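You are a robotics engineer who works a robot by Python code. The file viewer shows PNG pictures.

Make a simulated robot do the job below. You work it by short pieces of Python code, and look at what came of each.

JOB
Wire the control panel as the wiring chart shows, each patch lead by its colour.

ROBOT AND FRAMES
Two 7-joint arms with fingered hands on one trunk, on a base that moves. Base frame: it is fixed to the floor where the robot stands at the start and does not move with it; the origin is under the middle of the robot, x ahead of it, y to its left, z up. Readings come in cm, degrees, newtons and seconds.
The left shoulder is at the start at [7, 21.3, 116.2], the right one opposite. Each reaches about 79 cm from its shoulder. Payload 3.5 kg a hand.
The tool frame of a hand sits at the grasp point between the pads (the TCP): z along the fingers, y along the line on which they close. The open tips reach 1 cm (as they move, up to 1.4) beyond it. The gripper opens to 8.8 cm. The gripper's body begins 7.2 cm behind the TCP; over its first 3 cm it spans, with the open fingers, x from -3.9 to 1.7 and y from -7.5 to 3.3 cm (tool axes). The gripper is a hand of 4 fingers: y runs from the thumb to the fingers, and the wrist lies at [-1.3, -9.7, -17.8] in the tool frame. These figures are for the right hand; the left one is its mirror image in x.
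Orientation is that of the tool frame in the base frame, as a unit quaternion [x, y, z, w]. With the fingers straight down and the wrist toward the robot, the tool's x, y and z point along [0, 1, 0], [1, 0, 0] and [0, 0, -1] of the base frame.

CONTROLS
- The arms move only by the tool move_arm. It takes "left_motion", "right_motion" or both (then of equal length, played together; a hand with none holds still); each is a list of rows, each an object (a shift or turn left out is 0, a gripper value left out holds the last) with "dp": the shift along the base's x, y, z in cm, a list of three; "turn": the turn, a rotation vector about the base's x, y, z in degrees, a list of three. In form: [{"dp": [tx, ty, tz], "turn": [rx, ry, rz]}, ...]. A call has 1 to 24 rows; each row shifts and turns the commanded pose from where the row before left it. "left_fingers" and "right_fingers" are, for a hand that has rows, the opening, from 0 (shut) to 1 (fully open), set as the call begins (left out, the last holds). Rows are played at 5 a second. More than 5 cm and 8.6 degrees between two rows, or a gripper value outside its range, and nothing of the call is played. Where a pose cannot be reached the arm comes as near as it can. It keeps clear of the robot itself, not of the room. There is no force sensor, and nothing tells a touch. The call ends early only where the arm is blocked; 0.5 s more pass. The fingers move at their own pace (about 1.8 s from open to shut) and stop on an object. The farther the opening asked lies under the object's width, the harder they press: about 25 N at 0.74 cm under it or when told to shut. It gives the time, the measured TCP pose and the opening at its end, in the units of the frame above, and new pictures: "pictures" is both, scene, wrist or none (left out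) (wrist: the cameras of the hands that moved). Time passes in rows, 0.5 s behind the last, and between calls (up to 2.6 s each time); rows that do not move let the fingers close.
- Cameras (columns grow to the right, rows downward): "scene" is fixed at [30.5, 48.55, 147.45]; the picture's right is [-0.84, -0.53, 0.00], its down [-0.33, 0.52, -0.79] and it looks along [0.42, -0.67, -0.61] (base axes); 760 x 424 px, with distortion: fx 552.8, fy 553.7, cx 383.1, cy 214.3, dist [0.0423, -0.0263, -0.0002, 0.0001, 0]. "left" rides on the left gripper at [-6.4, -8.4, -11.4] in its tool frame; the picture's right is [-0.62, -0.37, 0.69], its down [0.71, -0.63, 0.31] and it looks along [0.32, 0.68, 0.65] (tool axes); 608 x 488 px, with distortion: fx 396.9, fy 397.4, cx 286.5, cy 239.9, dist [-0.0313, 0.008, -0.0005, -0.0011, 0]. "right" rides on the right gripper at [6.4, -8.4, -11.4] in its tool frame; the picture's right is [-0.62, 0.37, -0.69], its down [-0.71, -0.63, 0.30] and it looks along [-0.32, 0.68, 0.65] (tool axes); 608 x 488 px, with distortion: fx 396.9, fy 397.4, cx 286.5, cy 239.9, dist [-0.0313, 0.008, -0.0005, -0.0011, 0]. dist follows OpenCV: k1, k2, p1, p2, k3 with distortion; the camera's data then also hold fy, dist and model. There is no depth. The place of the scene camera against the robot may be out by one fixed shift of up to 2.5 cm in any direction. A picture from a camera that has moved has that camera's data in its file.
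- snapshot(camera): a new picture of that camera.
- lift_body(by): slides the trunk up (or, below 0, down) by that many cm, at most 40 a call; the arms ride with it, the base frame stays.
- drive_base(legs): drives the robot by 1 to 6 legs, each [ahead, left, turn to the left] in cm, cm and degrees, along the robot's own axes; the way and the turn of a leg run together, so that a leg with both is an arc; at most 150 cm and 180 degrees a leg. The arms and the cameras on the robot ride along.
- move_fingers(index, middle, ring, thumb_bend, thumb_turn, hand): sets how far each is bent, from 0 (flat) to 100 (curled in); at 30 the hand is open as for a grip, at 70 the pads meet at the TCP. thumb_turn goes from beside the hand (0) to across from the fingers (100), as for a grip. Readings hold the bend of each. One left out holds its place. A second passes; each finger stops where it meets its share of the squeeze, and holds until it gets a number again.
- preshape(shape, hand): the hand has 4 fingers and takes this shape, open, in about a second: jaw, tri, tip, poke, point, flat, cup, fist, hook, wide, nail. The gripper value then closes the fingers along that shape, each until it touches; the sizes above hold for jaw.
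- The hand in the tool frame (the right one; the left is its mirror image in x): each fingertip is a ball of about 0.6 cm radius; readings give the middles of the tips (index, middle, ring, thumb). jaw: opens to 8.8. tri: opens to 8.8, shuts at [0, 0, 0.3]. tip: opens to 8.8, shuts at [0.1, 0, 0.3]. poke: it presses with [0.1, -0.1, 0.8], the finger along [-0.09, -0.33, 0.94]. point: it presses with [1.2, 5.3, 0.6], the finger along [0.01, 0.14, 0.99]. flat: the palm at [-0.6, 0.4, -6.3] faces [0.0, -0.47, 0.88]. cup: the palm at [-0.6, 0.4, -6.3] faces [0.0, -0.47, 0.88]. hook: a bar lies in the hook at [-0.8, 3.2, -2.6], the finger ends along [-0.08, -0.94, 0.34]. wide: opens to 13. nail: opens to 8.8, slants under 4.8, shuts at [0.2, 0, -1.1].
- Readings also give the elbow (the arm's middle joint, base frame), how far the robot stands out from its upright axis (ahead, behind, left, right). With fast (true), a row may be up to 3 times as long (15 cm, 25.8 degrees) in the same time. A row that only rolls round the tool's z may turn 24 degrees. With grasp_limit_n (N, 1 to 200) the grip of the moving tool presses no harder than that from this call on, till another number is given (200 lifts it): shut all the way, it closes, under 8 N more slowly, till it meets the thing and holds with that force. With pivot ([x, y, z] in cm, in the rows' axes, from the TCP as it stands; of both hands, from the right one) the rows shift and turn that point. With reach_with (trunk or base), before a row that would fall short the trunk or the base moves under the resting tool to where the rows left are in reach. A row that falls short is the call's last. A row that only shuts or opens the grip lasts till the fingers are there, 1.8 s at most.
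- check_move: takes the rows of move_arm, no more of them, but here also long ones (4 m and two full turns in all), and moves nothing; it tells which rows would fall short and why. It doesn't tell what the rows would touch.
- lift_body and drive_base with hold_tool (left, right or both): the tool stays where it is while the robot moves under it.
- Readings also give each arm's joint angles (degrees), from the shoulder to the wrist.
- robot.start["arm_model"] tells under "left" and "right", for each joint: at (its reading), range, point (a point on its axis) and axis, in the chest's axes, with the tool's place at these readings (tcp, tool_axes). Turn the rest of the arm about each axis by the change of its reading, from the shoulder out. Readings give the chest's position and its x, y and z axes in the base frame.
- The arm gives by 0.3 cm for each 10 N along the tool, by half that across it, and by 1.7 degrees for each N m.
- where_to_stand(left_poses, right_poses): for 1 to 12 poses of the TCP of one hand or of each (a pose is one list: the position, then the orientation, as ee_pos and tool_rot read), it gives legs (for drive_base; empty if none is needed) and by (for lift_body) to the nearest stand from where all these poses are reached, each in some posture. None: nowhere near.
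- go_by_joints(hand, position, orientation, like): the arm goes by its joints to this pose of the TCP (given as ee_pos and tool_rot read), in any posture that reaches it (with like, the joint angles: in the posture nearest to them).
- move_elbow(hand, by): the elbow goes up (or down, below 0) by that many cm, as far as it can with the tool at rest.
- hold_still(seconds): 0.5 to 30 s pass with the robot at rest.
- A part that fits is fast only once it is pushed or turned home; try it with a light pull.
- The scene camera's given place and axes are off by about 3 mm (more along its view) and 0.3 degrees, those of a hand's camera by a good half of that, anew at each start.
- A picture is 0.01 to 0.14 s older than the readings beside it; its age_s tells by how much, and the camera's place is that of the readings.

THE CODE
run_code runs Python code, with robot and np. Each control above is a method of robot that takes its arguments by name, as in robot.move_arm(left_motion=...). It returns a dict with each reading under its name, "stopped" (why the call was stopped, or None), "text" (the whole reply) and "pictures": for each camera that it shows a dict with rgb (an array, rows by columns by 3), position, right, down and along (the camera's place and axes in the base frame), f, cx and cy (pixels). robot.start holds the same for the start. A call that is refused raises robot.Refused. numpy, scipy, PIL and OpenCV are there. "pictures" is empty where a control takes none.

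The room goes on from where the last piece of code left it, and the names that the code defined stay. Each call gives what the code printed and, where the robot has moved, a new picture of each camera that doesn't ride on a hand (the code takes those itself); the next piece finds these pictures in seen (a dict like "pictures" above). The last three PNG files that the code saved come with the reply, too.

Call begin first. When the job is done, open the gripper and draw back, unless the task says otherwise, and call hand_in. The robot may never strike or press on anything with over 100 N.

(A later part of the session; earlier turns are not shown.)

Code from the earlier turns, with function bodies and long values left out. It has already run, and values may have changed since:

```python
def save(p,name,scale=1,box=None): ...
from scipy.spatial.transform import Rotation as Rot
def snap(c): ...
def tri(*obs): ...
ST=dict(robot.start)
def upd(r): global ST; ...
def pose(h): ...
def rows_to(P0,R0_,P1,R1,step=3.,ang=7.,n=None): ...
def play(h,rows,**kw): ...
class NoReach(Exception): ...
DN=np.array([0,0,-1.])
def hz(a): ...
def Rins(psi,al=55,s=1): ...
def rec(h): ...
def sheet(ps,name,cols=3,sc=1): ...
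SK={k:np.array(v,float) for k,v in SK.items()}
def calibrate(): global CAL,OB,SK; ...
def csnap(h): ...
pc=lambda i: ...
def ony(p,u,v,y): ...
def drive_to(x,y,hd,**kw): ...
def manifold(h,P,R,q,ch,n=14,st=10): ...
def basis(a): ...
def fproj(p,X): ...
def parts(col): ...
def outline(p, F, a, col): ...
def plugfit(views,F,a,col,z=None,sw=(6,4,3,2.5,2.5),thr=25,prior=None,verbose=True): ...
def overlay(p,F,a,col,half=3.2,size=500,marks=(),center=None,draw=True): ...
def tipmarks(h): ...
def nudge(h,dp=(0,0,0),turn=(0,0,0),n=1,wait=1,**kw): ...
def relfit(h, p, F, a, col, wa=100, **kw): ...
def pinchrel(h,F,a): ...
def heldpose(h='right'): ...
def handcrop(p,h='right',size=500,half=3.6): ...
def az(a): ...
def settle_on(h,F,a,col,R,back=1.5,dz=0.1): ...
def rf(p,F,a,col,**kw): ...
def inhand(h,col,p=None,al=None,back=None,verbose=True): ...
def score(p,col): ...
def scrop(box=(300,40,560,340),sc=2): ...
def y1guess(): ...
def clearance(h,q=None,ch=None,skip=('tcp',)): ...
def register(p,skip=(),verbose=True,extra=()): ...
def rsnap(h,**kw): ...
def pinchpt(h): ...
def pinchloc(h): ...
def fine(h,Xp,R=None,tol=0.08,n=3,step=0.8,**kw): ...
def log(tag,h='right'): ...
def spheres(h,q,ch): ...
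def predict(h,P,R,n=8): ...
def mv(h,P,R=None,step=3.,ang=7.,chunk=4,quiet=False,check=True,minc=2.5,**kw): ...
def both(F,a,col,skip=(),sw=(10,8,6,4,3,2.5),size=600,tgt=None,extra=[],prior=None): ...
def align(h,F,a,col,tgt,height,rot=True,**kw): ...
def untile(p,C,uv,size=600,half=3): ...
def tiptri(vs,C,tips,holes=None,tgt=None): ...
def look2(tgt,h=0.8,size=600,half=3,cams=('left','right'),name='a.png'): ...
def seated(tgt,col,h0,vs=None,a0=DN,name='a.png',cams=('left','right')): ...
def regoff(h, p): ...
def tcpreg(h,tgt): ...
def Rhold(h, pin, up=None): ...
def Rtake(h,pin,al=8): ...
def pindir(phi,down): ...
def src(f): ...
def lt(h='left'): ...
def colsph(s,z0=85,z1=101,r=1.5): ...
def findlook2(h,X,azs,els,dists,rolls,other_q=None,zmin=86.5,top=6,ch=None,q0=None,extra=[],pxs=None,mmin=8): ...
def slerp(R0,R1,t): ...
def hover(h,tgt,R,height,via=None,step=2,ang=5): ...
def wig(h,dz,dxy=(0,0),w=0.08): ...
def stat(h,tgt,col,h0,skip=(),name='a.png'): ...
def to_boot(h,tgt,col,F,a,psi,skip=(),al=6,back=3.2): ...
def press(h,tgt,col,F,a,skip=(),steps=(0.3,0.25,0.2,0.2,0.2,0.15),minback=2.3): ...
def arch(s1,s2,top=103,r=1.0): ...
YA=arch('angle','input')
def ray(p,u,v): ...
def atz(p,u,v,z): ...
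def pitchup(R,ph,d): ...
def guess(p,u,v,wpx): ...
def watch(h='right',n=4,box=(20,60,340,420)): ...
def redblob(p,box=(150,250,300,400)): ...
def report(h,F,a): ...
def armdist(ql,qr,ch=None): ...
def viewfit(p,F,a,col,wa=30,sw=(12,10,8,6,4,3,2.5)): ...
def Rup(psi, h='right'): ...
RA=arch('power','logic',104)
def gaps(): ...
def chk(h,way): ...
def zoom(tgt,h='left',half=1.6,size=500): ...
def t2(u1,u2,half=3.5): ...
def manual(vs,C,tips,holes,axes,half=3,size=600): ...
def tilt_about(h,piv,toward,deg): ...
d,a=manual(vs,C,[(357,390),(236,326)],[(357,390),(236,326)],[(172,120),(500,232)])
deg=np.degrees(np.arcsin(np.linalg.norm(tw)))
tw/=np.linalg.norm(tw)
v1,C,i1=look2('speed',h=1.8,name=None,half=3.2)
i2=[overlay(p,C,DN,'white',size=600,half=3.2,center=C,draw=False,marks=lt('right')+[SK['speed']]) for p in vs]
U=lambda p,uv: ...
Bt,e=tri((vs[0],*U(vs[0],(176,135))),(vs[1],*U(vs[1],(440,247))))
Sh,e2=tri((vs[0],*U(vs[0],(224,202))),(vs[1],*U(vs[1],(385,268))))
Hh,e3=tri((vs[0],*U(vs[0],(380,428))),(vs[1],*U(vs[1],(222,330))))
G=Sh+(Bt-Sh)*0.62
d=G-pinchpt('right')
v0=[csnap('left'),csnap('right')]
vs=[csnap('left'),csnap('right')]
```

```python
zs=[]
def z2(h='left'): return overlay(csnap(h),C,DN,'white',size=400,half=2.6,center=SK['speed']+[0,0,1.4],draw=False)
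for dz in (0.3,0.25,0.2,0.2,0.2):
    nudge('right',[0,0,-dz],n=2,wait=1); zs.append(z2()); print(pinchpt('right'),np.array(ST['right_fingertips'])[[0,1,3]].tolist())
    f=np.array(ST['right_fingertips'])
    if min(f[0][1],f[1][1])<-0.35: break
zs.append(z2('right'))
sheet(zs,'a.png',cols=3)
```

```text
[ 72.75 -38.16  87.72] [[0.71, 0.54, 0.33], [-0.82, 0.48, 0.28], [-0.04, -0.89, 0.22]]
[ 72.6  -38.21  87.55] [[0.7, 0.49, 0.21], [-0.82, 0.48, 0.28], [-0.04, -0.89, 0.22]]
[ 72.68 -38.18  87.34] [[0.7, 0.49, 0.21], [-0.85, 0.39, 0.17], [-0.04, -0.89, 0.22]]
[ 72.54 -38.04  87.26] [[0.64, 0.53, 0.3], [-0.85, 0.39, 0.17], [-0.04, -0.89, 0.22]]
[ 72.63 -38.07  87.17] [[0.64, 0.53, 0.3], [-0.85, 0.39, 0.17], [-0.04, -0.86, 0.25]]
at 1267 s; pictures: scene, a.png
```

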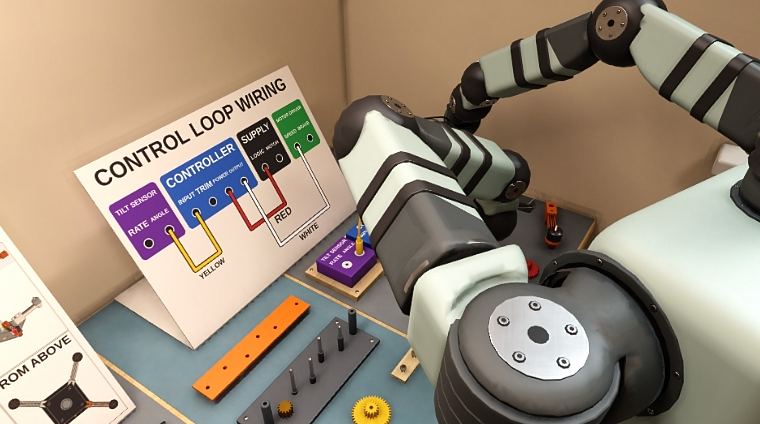

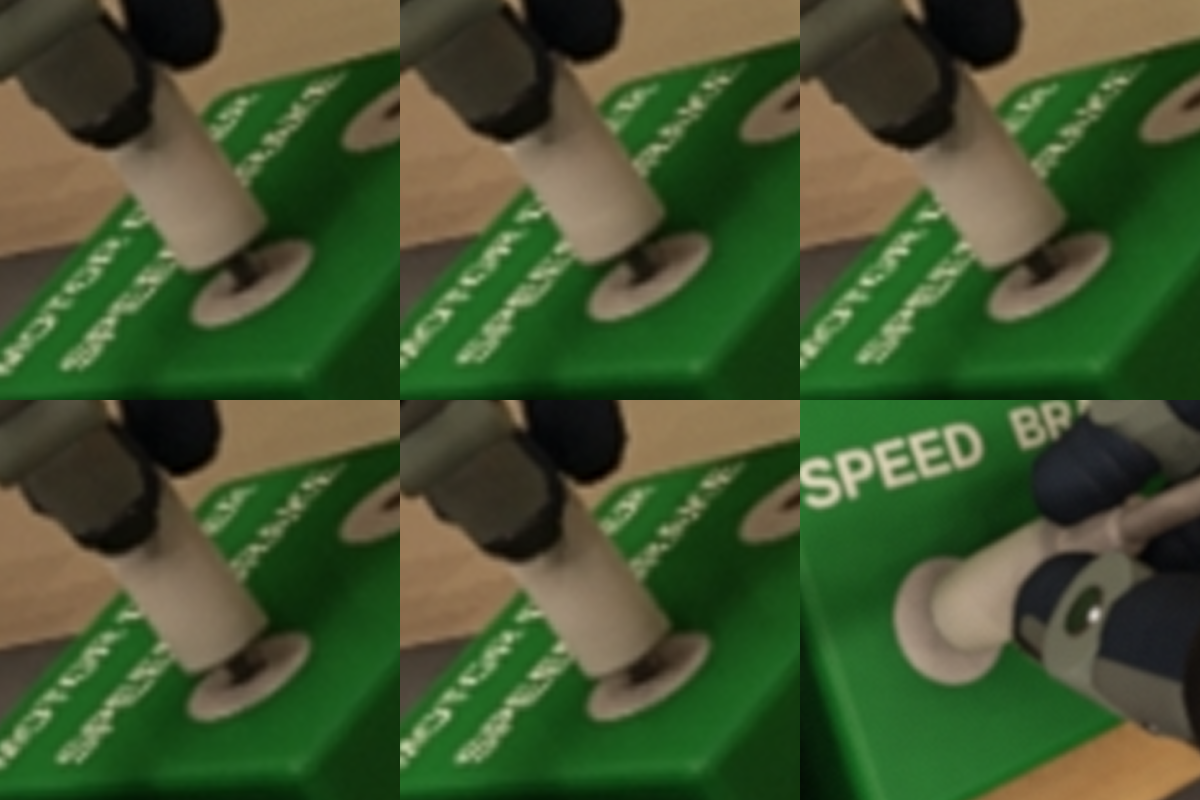

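```python
zs=[]
for dp in ([0.1,0.05,-0.15],[0.03,0.0,-0.15]):
    nudge('right',dp,n=2,wait=1); zs.append(z2()); print(pinchpt('right'),np.array(ST['right_fingertips'])[[0,1,3]].tolist())
zs.append(z2('right'))
sheet(zs,'a.png',cols=3)
```

```text
[ 72.67 -38.08  87.14] [[0.64, 0.53, 0.3], [-0.85, 0.39, 0.17], [-0.04, -0.86, 0.25]]
[ 72.82 -38.24  87.22] [[0.76, 0.35, 0.29], [-0.85, 0.39, 0.17], [-0.08, -0.83, 0.23]]
at 1269 s; pictures: scene, a.png
```

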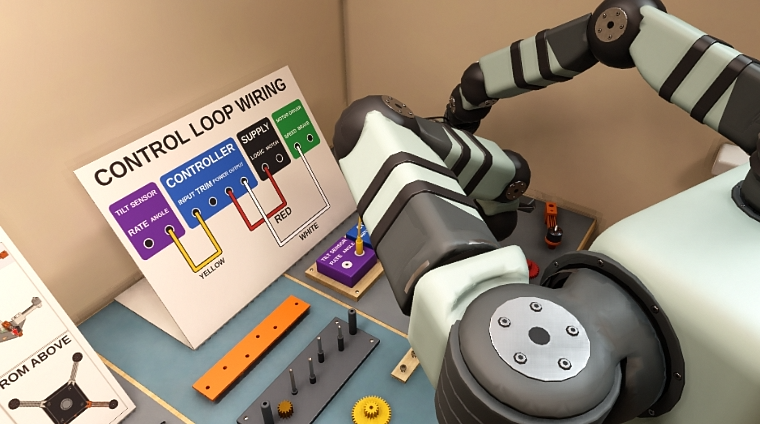

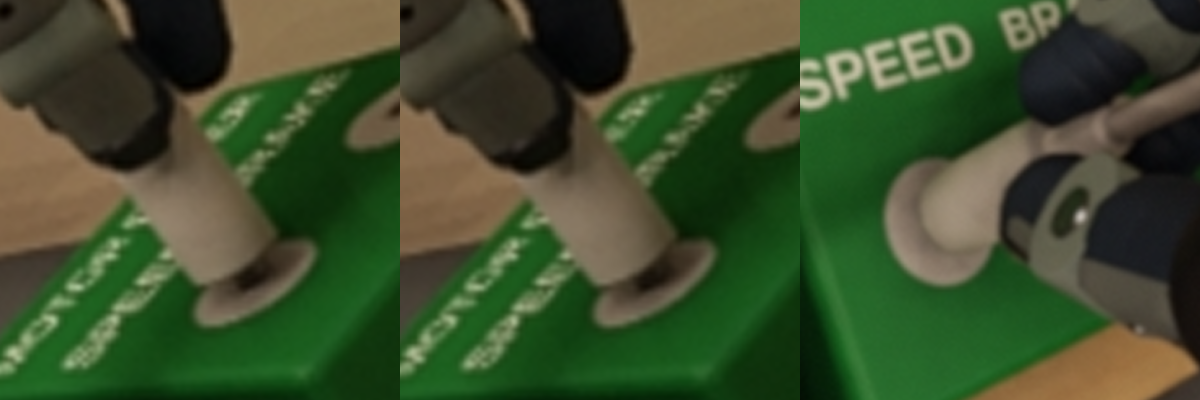

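```python
zs=[]
wig('right',0.05,hz(40)[:2]*0.1,w=0.08); zs.append(z2()); print(pinchpt('right'),np.array(ST['right_fingertips'])[[0,1,3]].tolist())
zs.append(z2('right'))
vs,C,i2=look2('speed',h=1.2,name=None,half=3,size=400)
sheet(zs+i2,'a.png',cols=4)
```

```text
[ 72.75 -38.19  86.91] [[0.72, 0.57, 0.33], [-0.85, 0.39, 0.17], [-0.08, -0.83, 0.23]]
at 1270 s; pictures: scene, a.png
```

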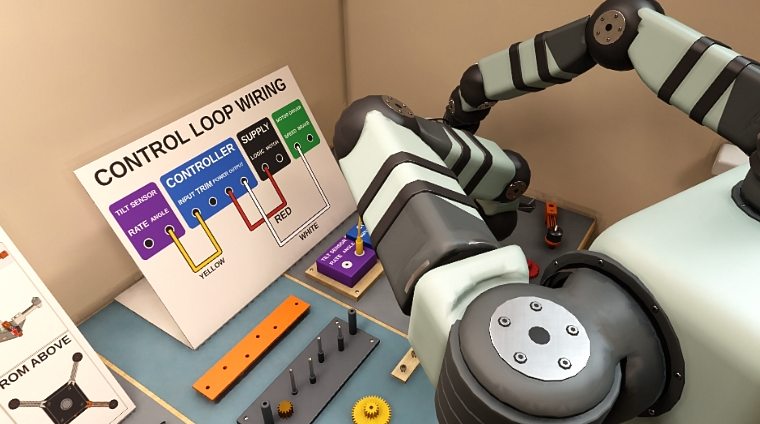

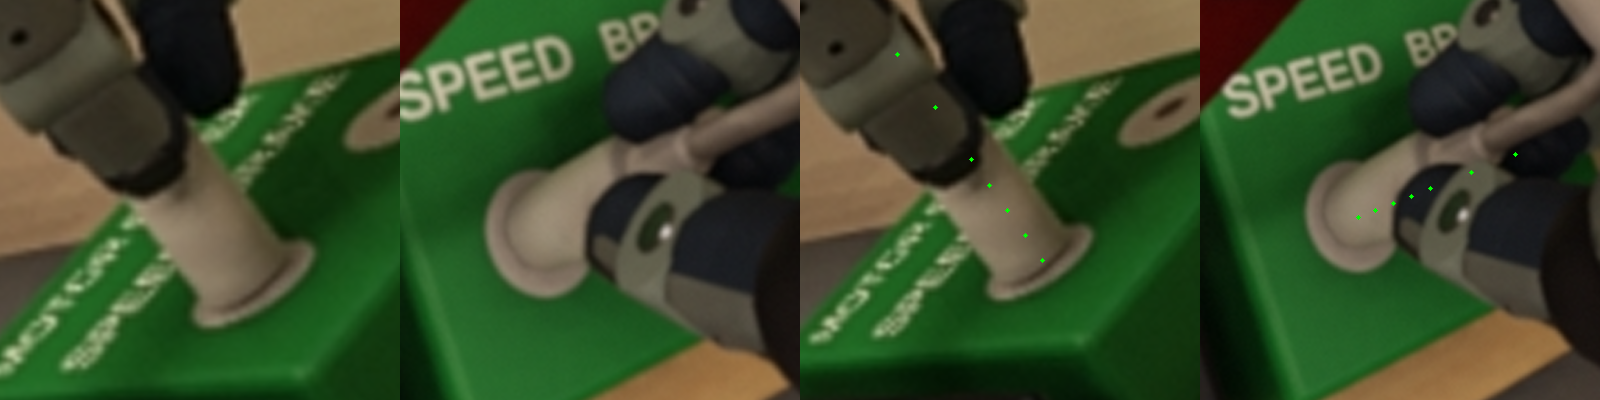

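```python
zs=[zoom('speed',size=400)]
nudge('right',[0,0,-0.15],wait=1); zs.append(zoom('speed',size=400))
nudge('right',[0,0,0.8],n=2,wait=0)
play('right',[{}]*4,fingers=0.28)
nudge('right',hz(205)*2.5+[0,0,1.0],n=3,wait=1); zs.append(zoom('speed',size=400)); print(clearance('right')); gaps()
sheet(zs,'a.png',cols=3); sheet([csnap('left'),csnap('right')],'w.png',cols=2)
```

```text
[(3.6, 'palm', 'wall'), (6.9, 'cuff', 'wall')]
   gaps 2.7 2.6 [[-0.18, 1.88, -1.14], [-0.08, -1.99, -1.21]] [[0.66, 1.75, 0.24], [-0.77, 1.86, 0.33], [-0.11, -1.93, 0.27]] (np.float64(7.6), 'j5', 'j5')
at 1275 s; pictures: scene, a.png, w.png
```

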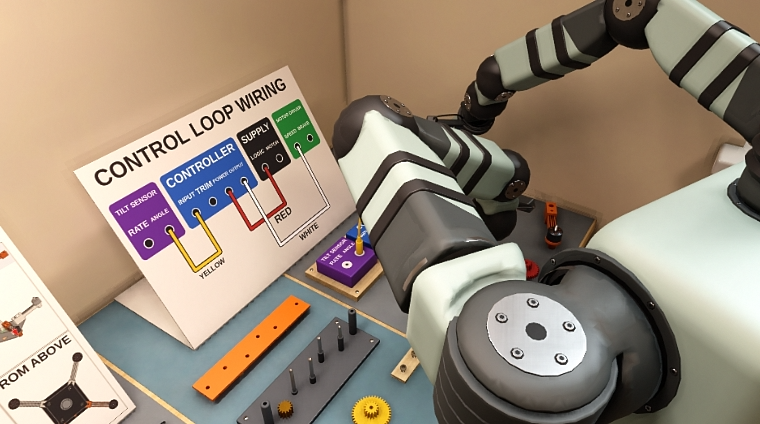

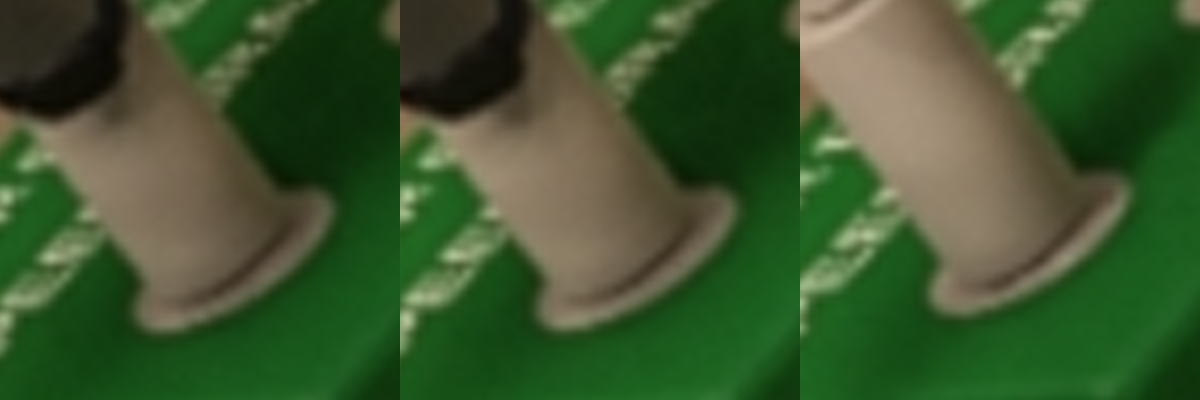

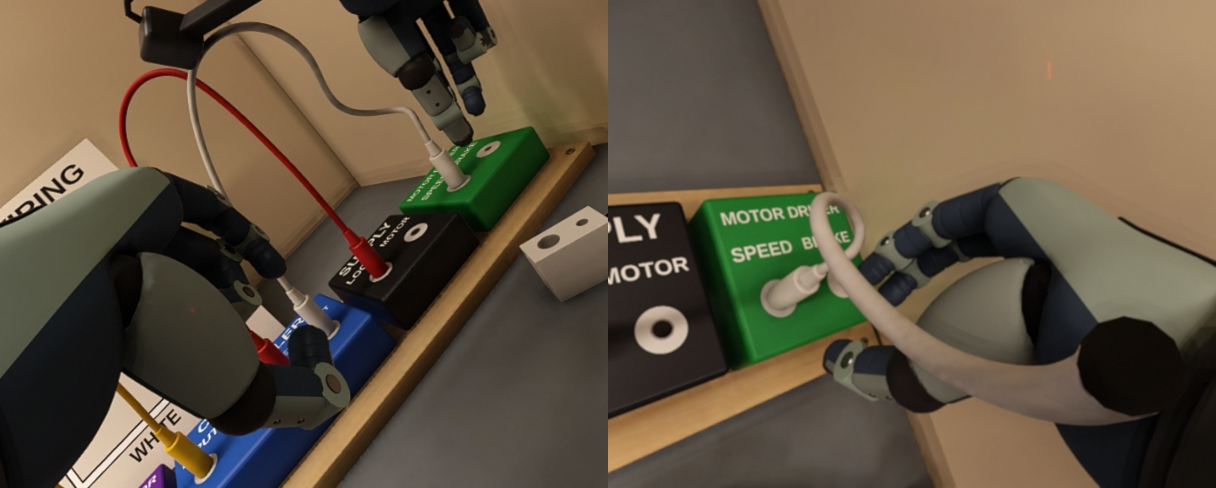

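```python
try:
    mv('right',pose('right')[0]+[0,0.8,3],step=1.0); p1=csnap('left')
    mv('right',pose('right')[0]+[-1,0.7,3],step=1.0); p2=csnap('left')
except NoReach as e: print('NR',e)
sheet([p1,p2,csnap('right')],'w.png',cols=3); gaps()
```

```text
right [ 70.82 -38.4   90.89] err [ 0.31  0.03 -0.17] 0.2 q [117.   4.  23.  74.  36.  -4.  17.] elb [ 41. -27. 127.] gap 2.6 [(4.6, 'palm', 'wall'), (7.9, 'cuff', 'wall')]
right [ 69.55 -37.68  93.98] err [-0.27  0.02  0.09] 0.0 q [123.   5.  24.  80.  38.  -5.  17.] elb [ 40. -27. 129.] gap 2.6 [(5.2, 'palm', 'wall'), (8.5, 'cuff', 'wall')]
   gaps 2.7 2.6 [[-0.18, 1.88, -1.14], [-0.08, -1.99, -1.21]] [[0.66, 1.75, 0.24], [-0.77, 1.86, 0.33], [-0.11, -1.93, 0.27]] (np.float64(7.9), 'j5', 'j5')
at 1277 s; pictures: scene, w.png
```

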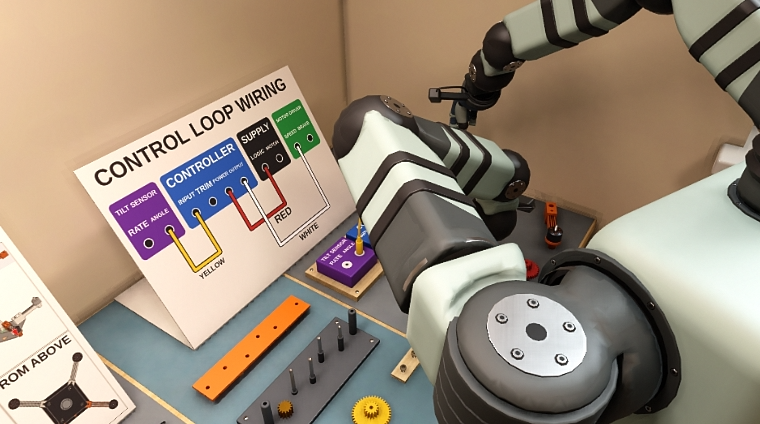

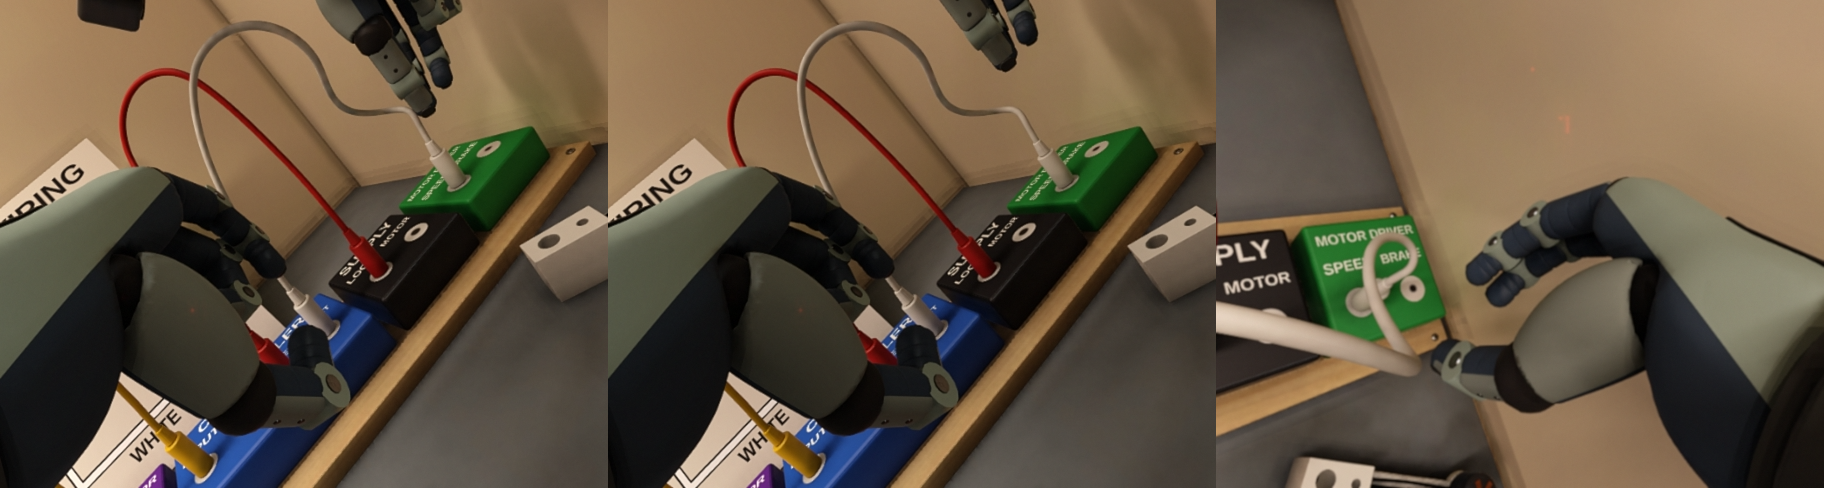

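```python
try:
    mv('right',[66,-36,103],step=2); gaps()
    mv('left',[62,-19,93],step=2,minc=4); gaps(); q1=csnap('left')
    mv('right',[58,-31,110],Rins(55,15,-1),step=2); gaps()
except NoReach as e: print('NR',e)
res=findlook2('left',SK['power']+[0,0,2],azs=(-25,-15,-5),els=(25,32,40),dists=(32,36,40),rolls=range(10,81,10),top=6,zmin=88,extra=YA+RA,pxs=[(430,150),(400,110)])
save(q1,'w.png',scale=2)
```

```text
right [ 66.1  -36.03 103.08] err [ 0.1  -0.03  0.08] 0.1 q [139.   8.  26.  92.  42. -10.  18.] elb [ 35. -26. 136.] gap 2.6 [(6.8, 'palm', 'wall'), (10.2, 'cuff', 'wall')]
   gaps 2.7 2.6 [[-0.18, 1.88, -1.14], [-0.08, -1.99, -1.21]] [[0.66, 1.75, 0.24], [-0.77, 1.86, 0.33], [-0.11, -1.93, 0.27]] (np.float64(11.6), 'j5', 'j5')
left [ 61.77 -19.08  93.03] err [-0.23 -0.08  0.03] 0.3 q [111. -18.  52. 109.  84.  54.  57.] elb [ 54.   2. 124.] gap 2.7 [(14.9, 'palm', 'panel'), (15.6, 'palm', 'table')]
   gaps 2.7 2.6 [[-0.18, 1.88, -1.14], [-0.08, -1.99, -1.21]] [[0.66, 1.75, 0.24], [-0.77, 1.86, 0.33], [-0.11, -1.93, 0.27]] (np.float64(12.3), 'fore', 'j5')
right [ 57.75 -31.22 109.93] err [-0.25 -0.22 -0.07] 0.3 q [161.  30.  26. 117.  31.  -8.   0.] elb [ 21. -31. 140.] gap 2.6 [(8.2, 'elbow', 'wall'), (10.0, 'palm', 'wall')]
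   gaps 2.7 2.6 [[-0.18, 1.88, -1.14], [-0.08, -1.99, -1.21]] [[0.66, 1.75, 0.24], [-0.77, 1.86, 0.33], [-0.11, -1.93, 0.27]] (np.float64(12.9), 'fore', 'cam')
57 {'az': -25, 'el': 40, 'dist': 32, 'roll': 50, 'px': (400, 110), 'm': 20, 'cl': 18.2} [62. -8. 96.] [133.  -1.  55. 123.  64.  14.  31.]
58 {'az': -25, 'el': 40, 'dist': 32, 'roll': 40, 'px': (400, 110), 'm': 19, 'cl': 17.5} [61. -8. 95.] [131.  -0.  55. 125.  63.  16.  42.]
58 {'az': -25, 'el': 40, 'dist': 32, 'roll': 50, 'px': (430, 150), 'm': 19, 'cl': 18.9} [63. -9. 97.] [134.  -3.  54. 124.  65.  20.  33.]
58 {'az': -25, 'el': 40, 'dist': 32, 'roll': 40, 'px': (430, 150), 'm': 18, 'cl': 18.1} [62. -8. 96.] [132.  -3.  54. 126.  66.  22.  46.]
58 {'az': -25, 'el': 40, 'dist': 32, 'roll': 60, 'px': (400, 110), 'm': 20, 'cl': 19.0} [63. -8. 97.] [134.  -2.  55. 120.  64.  12.  20.]
59 {'az': -25, 'el': 40, 'dist': 32, 'roll': 60, 'px': (430, 150), 'm': 19, 'cl': 19.7} [64. -9. 98.] [134.  -3.  55. 121.  65.  18.  21.]
at 1283 s; pictures: scene, w.png
```

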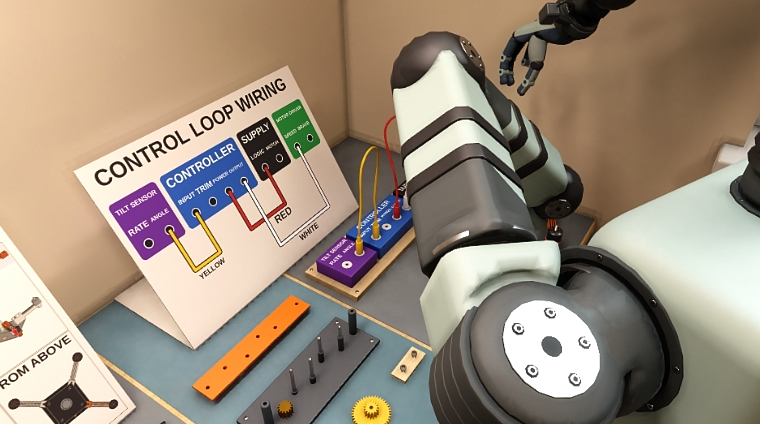

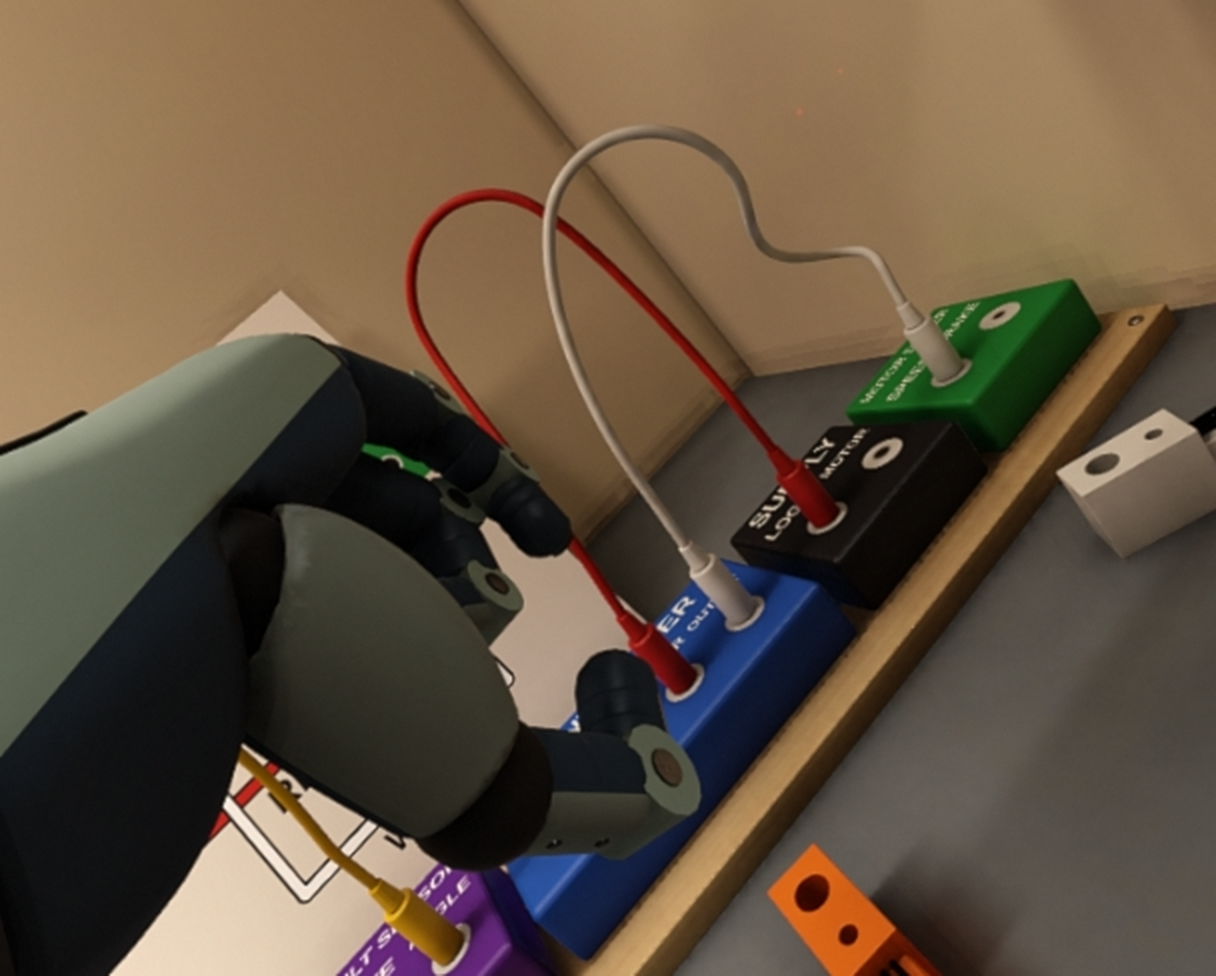

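```python
_,info,P,R,q=res[0]
try:
    mv('left',P,R,step=2,ang=6,minc=4); gaps()
except NoReach as e: print('NR',e)
pl=csnap('left'); save(pl,'w.png',scale=2)
def tiles(p,names,size=400):
    return [overlay(p,SK[n],DN,'white',size=size,half=2.6,center=SK[n]+[0,0,1.0],draw=False) for n in names]
sheet(tiles(pl,['angle','input','power'])+tiles(q1,['output','logic','speed']),'a.png',cols=3)
```

```text
left [62.32 -7.49 96.12] err [ 0.29  0.29 -0.  ] 0.3 q [130.   2.  58. 124.  68.  15.  30.] elb [ 56.  12. 133.] gap 2.7 [(18.4, 'palm', 'panel'), (20.7, 'palm', 'table')]
   gaps 2.7 2.6 [[-0.18, 1.88, -1.14], [-0.08, -1.99, -1.21]] [[0.66, 1.75, 0.24], [-0.77, 1.86, 0.33], [-0.11, -1.93, 0.27]] (np.float64(12.5), 'j5', 'cam')
at 1286 s; pictures: scene, w.png, a.png
```

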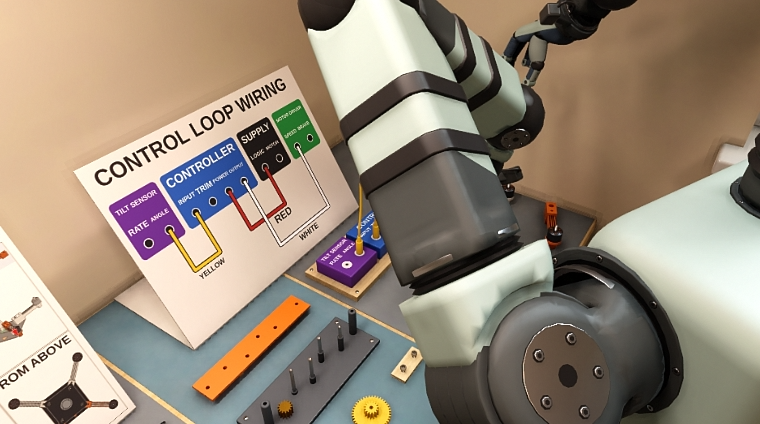

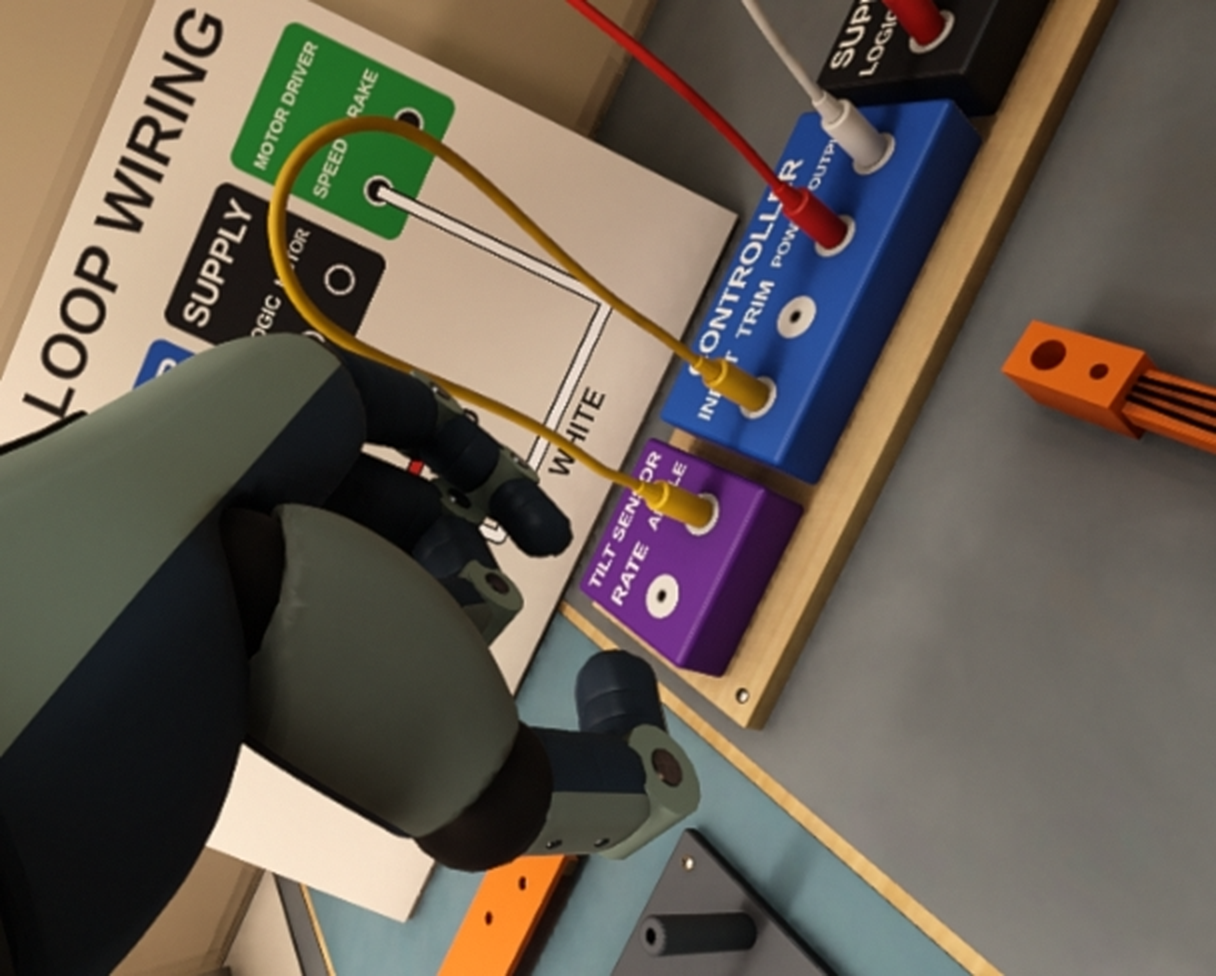

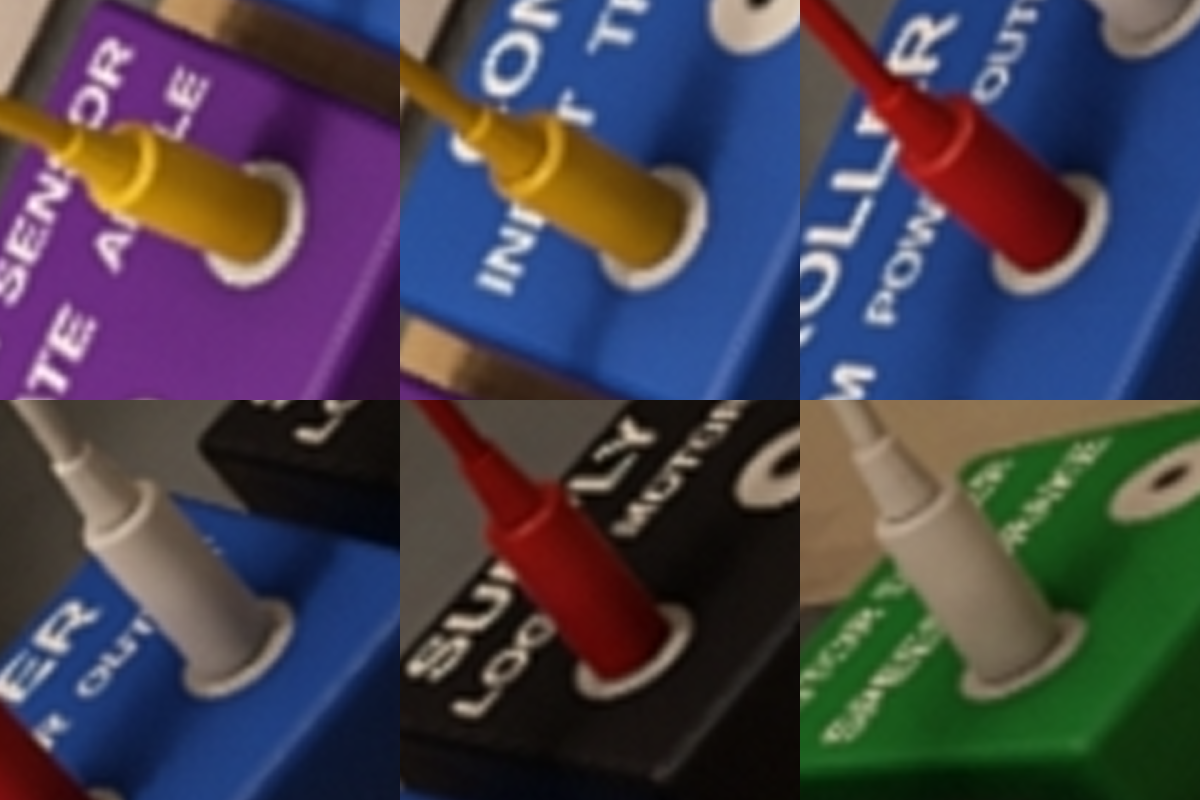

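```python
try:
    mv('left',[58,8,106],Rins(-80,10,1),step=2.5,ang=6,minc=4); gaps()
    mv('left',[54,24,108],Rins(-90,5,1),step=2.5,ang=6,minc=4); gaps()
except NoReach as e: print('NR',e)
pl=csnap('left')
st=robot.start['pictures']; print(st.keys())
sheet([pl]+[st[k] for k in st if k!='scene'],'w.png',cols=3)
sheet([st['scene'],snap('scene')],'s.png',cols=1,sc=1.5)
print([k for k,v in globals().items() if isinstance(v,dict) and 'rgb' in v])
```

```text
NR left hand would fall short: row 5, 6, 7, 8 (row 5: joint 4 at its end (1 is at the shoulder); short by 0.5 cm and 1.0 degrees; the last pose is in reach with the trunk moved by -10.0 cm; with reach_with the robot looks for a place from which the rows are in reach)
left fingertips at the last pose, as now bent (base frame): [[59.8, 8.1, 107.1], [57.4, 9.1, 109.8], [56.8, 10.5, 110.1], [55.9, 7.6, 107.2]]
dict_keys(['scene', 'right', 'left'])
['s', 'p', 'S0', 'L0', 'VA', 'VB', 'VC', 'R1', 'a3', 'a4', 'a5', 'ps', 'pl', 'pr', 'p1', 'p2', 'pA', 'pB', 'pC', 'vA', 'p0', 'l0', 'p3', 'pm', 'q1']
at 1286 s; pictures: scene, w.png, s.png
```

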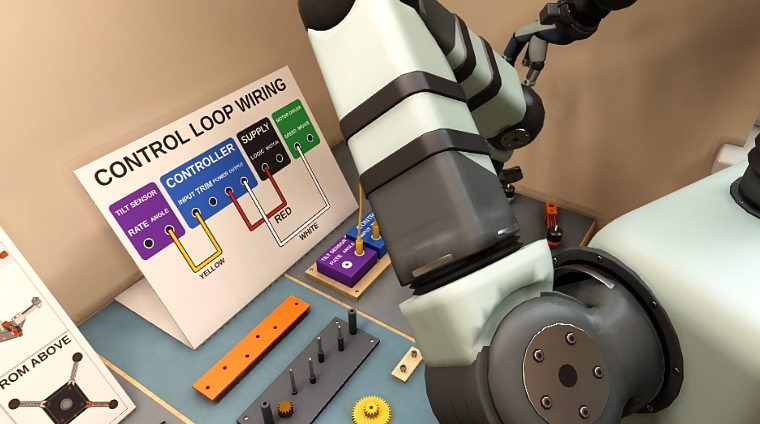

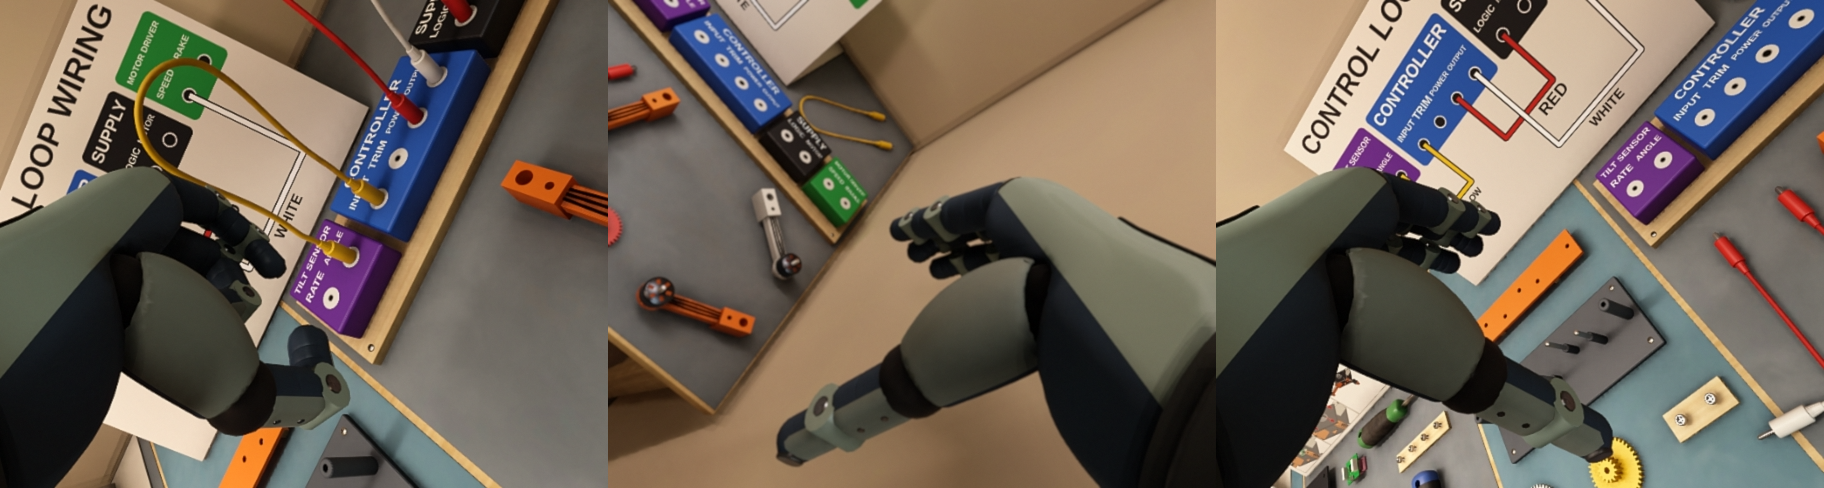

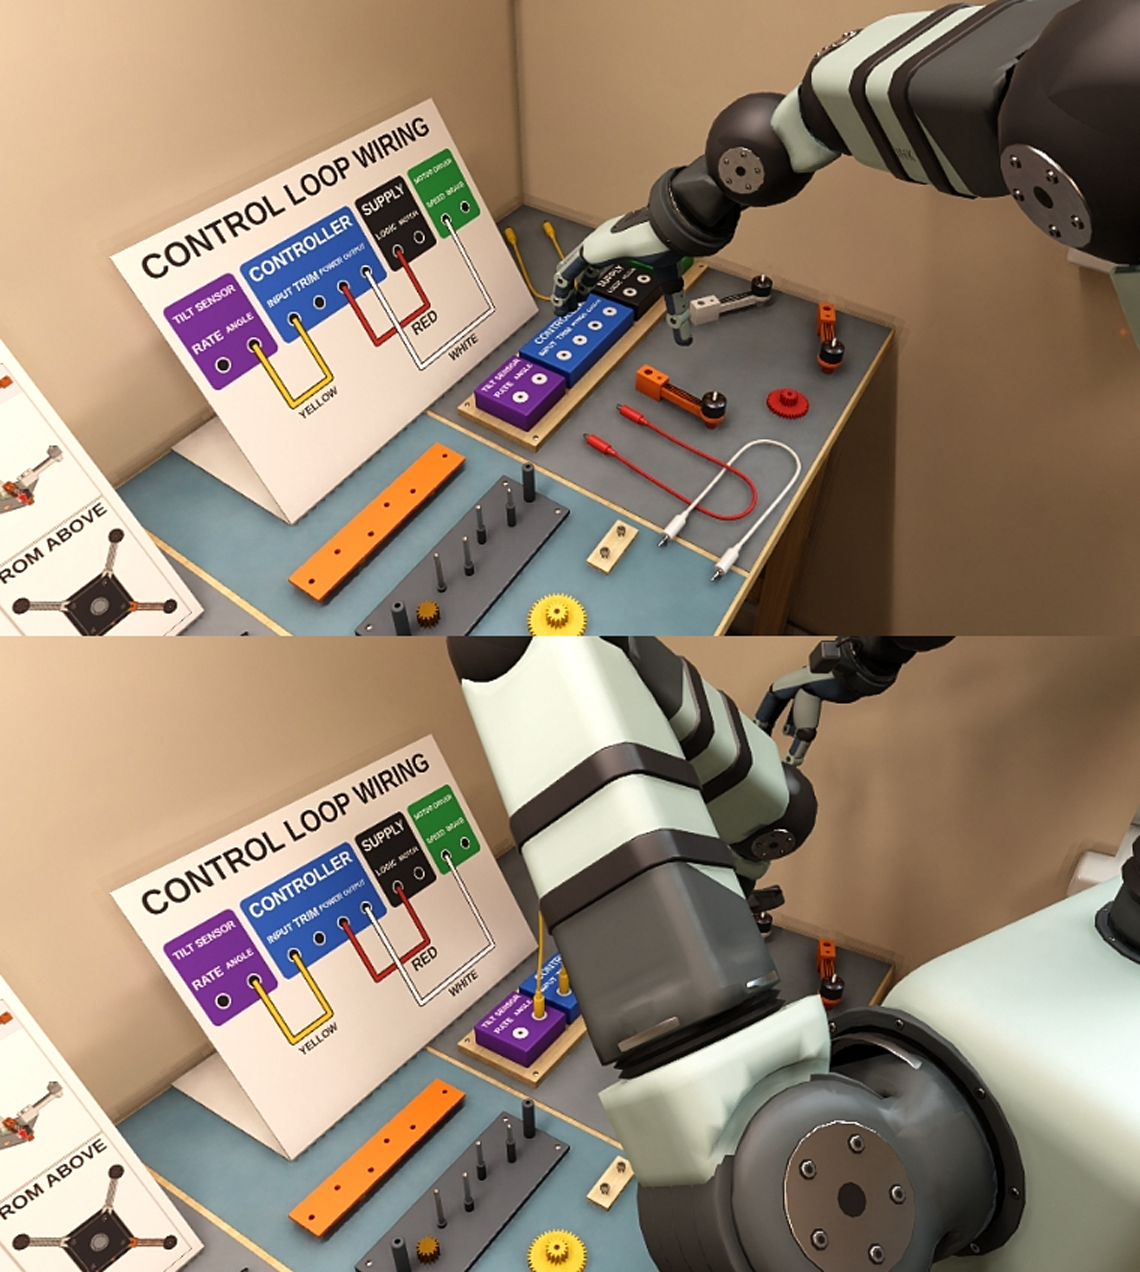

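```python
import inspect
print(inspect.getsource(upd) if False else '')
r = robot.snapshot(camera='scene')
print(r['text'][:3000])
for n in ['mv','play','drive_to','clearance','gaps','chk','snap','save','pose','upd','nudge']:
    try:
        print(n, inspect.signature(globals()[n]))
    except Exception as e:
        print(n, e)
print(ST.keys() if isinstance(ST,dict) else type(ST))
from PIL import Image
Image.fromarray(r['pictures']['scene']['rgb']).resize((1520,848)).save('sc_now.png')
```

```text
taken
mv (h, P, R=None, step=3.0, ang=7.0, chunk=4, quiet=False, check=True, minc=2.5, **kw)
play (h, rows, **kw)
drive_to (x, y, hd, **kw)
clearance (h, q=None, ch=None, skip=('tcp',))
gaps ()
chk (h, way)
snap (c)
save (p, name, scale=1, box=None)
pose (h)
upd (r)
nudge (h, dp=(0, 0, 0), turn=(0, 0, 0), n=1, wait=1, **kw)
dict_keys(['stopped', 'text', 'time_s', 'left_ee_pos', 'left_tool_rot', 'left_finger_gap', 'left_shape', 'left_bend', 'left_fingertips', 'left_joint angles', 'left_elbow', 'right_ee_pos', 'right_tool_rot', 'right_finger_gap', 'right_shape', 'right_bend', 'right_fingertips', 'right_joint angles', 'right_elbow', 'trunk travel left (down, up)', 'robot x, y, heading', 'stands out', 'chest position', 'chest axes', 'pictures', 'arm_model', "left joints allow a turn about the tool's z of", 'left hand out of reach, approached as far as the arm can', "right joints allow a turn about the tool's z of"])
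at 1286 s; pictures: sc_now.png
```

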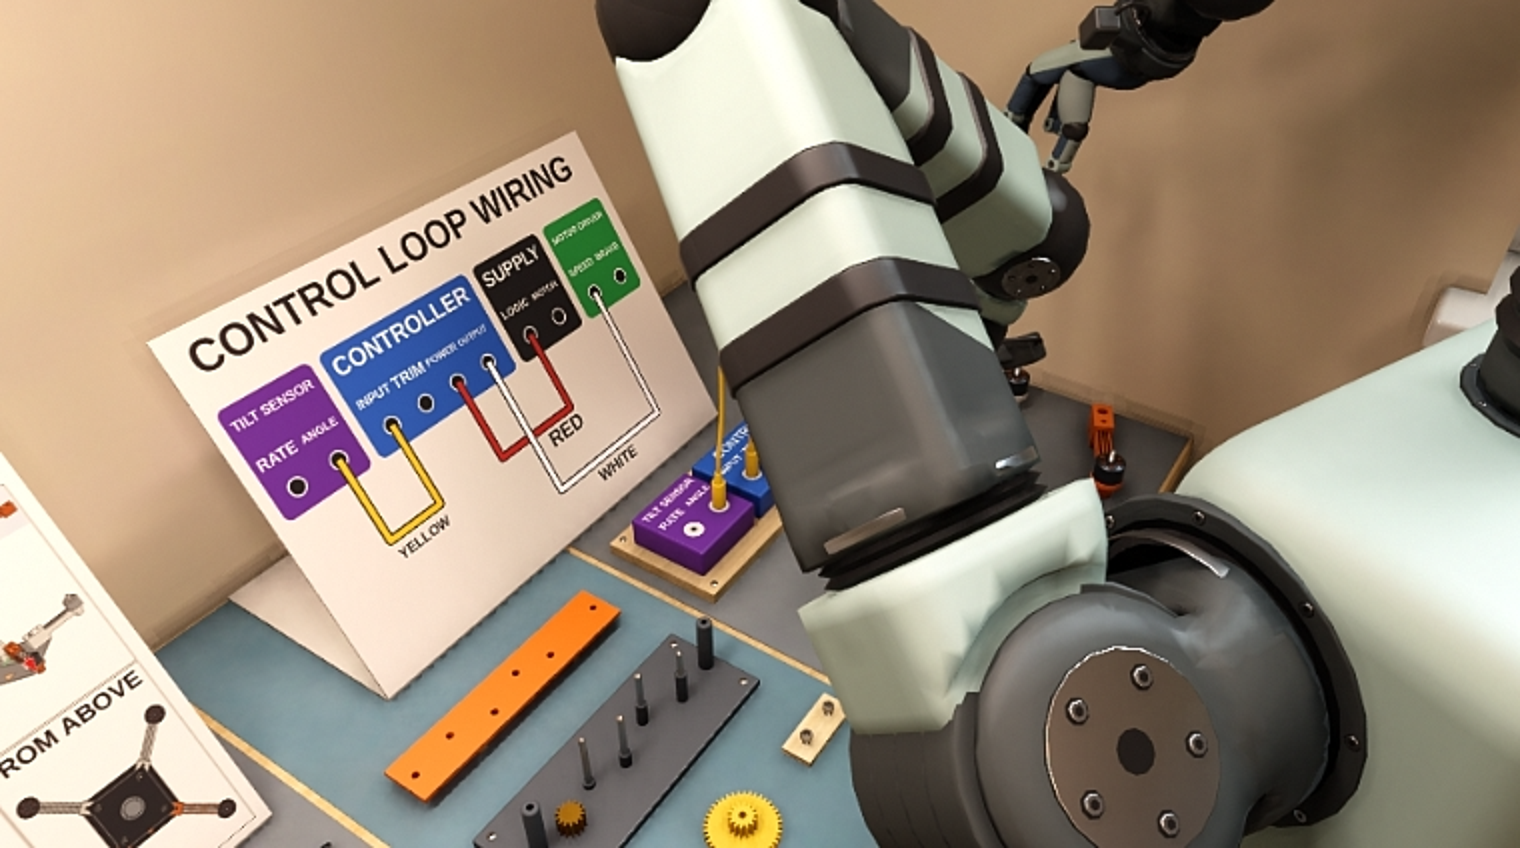

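```python
for k in ['left_ee_pos','left_tool_rot','left_finger_gap','left_elbow','left_joint angles','right_ee_pos','right_tool_rot','right_elbow','right_joint angles','trunk travel left (down, up)','robot x, y, heading','stands out','chest position']:
    print(k, ST[k])
print(pose('left'))
print(pose('right'))
try: print(gaps())
except Exception as e: print('gaps',e)
print(clearance('left')); print(clearance('right'))
pl = robot.snapshot(camera='left')['pictures']['left']
pr = robot.snapshot(camera='right')['pictures']['right']
Image.fromarray(np.hstack([pl['rgb'],pr['rgb']])).save('wr_now.png')
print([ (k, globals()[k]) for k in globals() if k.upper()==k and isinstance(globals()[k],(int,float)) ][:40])
print(SK)
```

```text
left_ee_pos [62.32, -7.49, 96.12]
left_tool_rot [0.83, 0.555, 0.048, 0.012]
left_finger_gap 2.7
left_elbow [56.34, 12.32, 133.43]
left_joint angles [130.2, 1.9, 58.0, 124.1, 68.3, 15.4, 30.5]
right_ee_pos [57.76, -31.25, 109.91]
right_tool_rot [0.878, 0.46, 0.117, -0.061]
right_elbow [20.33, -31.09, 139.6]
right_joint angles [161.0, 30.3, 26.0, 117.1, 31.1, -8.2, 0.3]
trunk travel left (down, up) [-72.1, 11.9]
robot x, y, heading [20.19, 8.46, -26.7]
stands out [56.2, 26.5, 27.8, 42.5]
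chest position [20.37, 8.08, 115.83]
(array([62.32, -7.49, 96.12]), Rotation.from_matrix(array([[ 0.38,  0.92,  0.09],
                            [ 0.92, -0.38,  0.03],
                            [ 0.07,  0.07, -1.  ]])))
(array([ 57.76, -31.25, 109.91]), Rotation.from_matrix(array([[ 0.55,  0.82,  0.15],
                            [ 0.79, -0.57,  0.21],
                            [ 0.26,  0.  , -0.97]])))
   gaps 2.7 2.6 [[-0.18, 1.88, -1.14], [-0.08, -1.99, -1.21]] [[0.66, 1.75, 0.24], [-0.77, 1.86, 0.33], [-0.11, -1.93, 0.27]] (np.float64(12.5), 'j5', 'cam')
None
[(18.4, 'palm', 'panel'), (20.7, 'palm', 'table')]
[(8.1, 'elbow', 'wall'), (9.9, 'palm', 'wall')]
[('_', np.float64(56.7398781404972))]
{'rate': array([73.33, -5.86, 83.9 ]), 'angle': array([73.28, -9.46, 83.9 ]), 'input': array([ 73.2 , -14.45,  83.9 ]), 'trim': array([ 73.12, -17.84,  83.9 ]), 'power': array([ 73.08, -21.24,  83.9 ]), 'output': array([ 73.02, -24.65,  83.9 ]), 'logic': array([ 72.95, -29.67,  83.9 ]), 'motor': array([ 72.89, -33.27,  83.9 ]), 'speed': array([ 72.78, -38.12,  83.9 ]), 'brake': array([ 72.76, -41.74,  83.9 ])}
at 1286 s; pictures: wr_now.png
```

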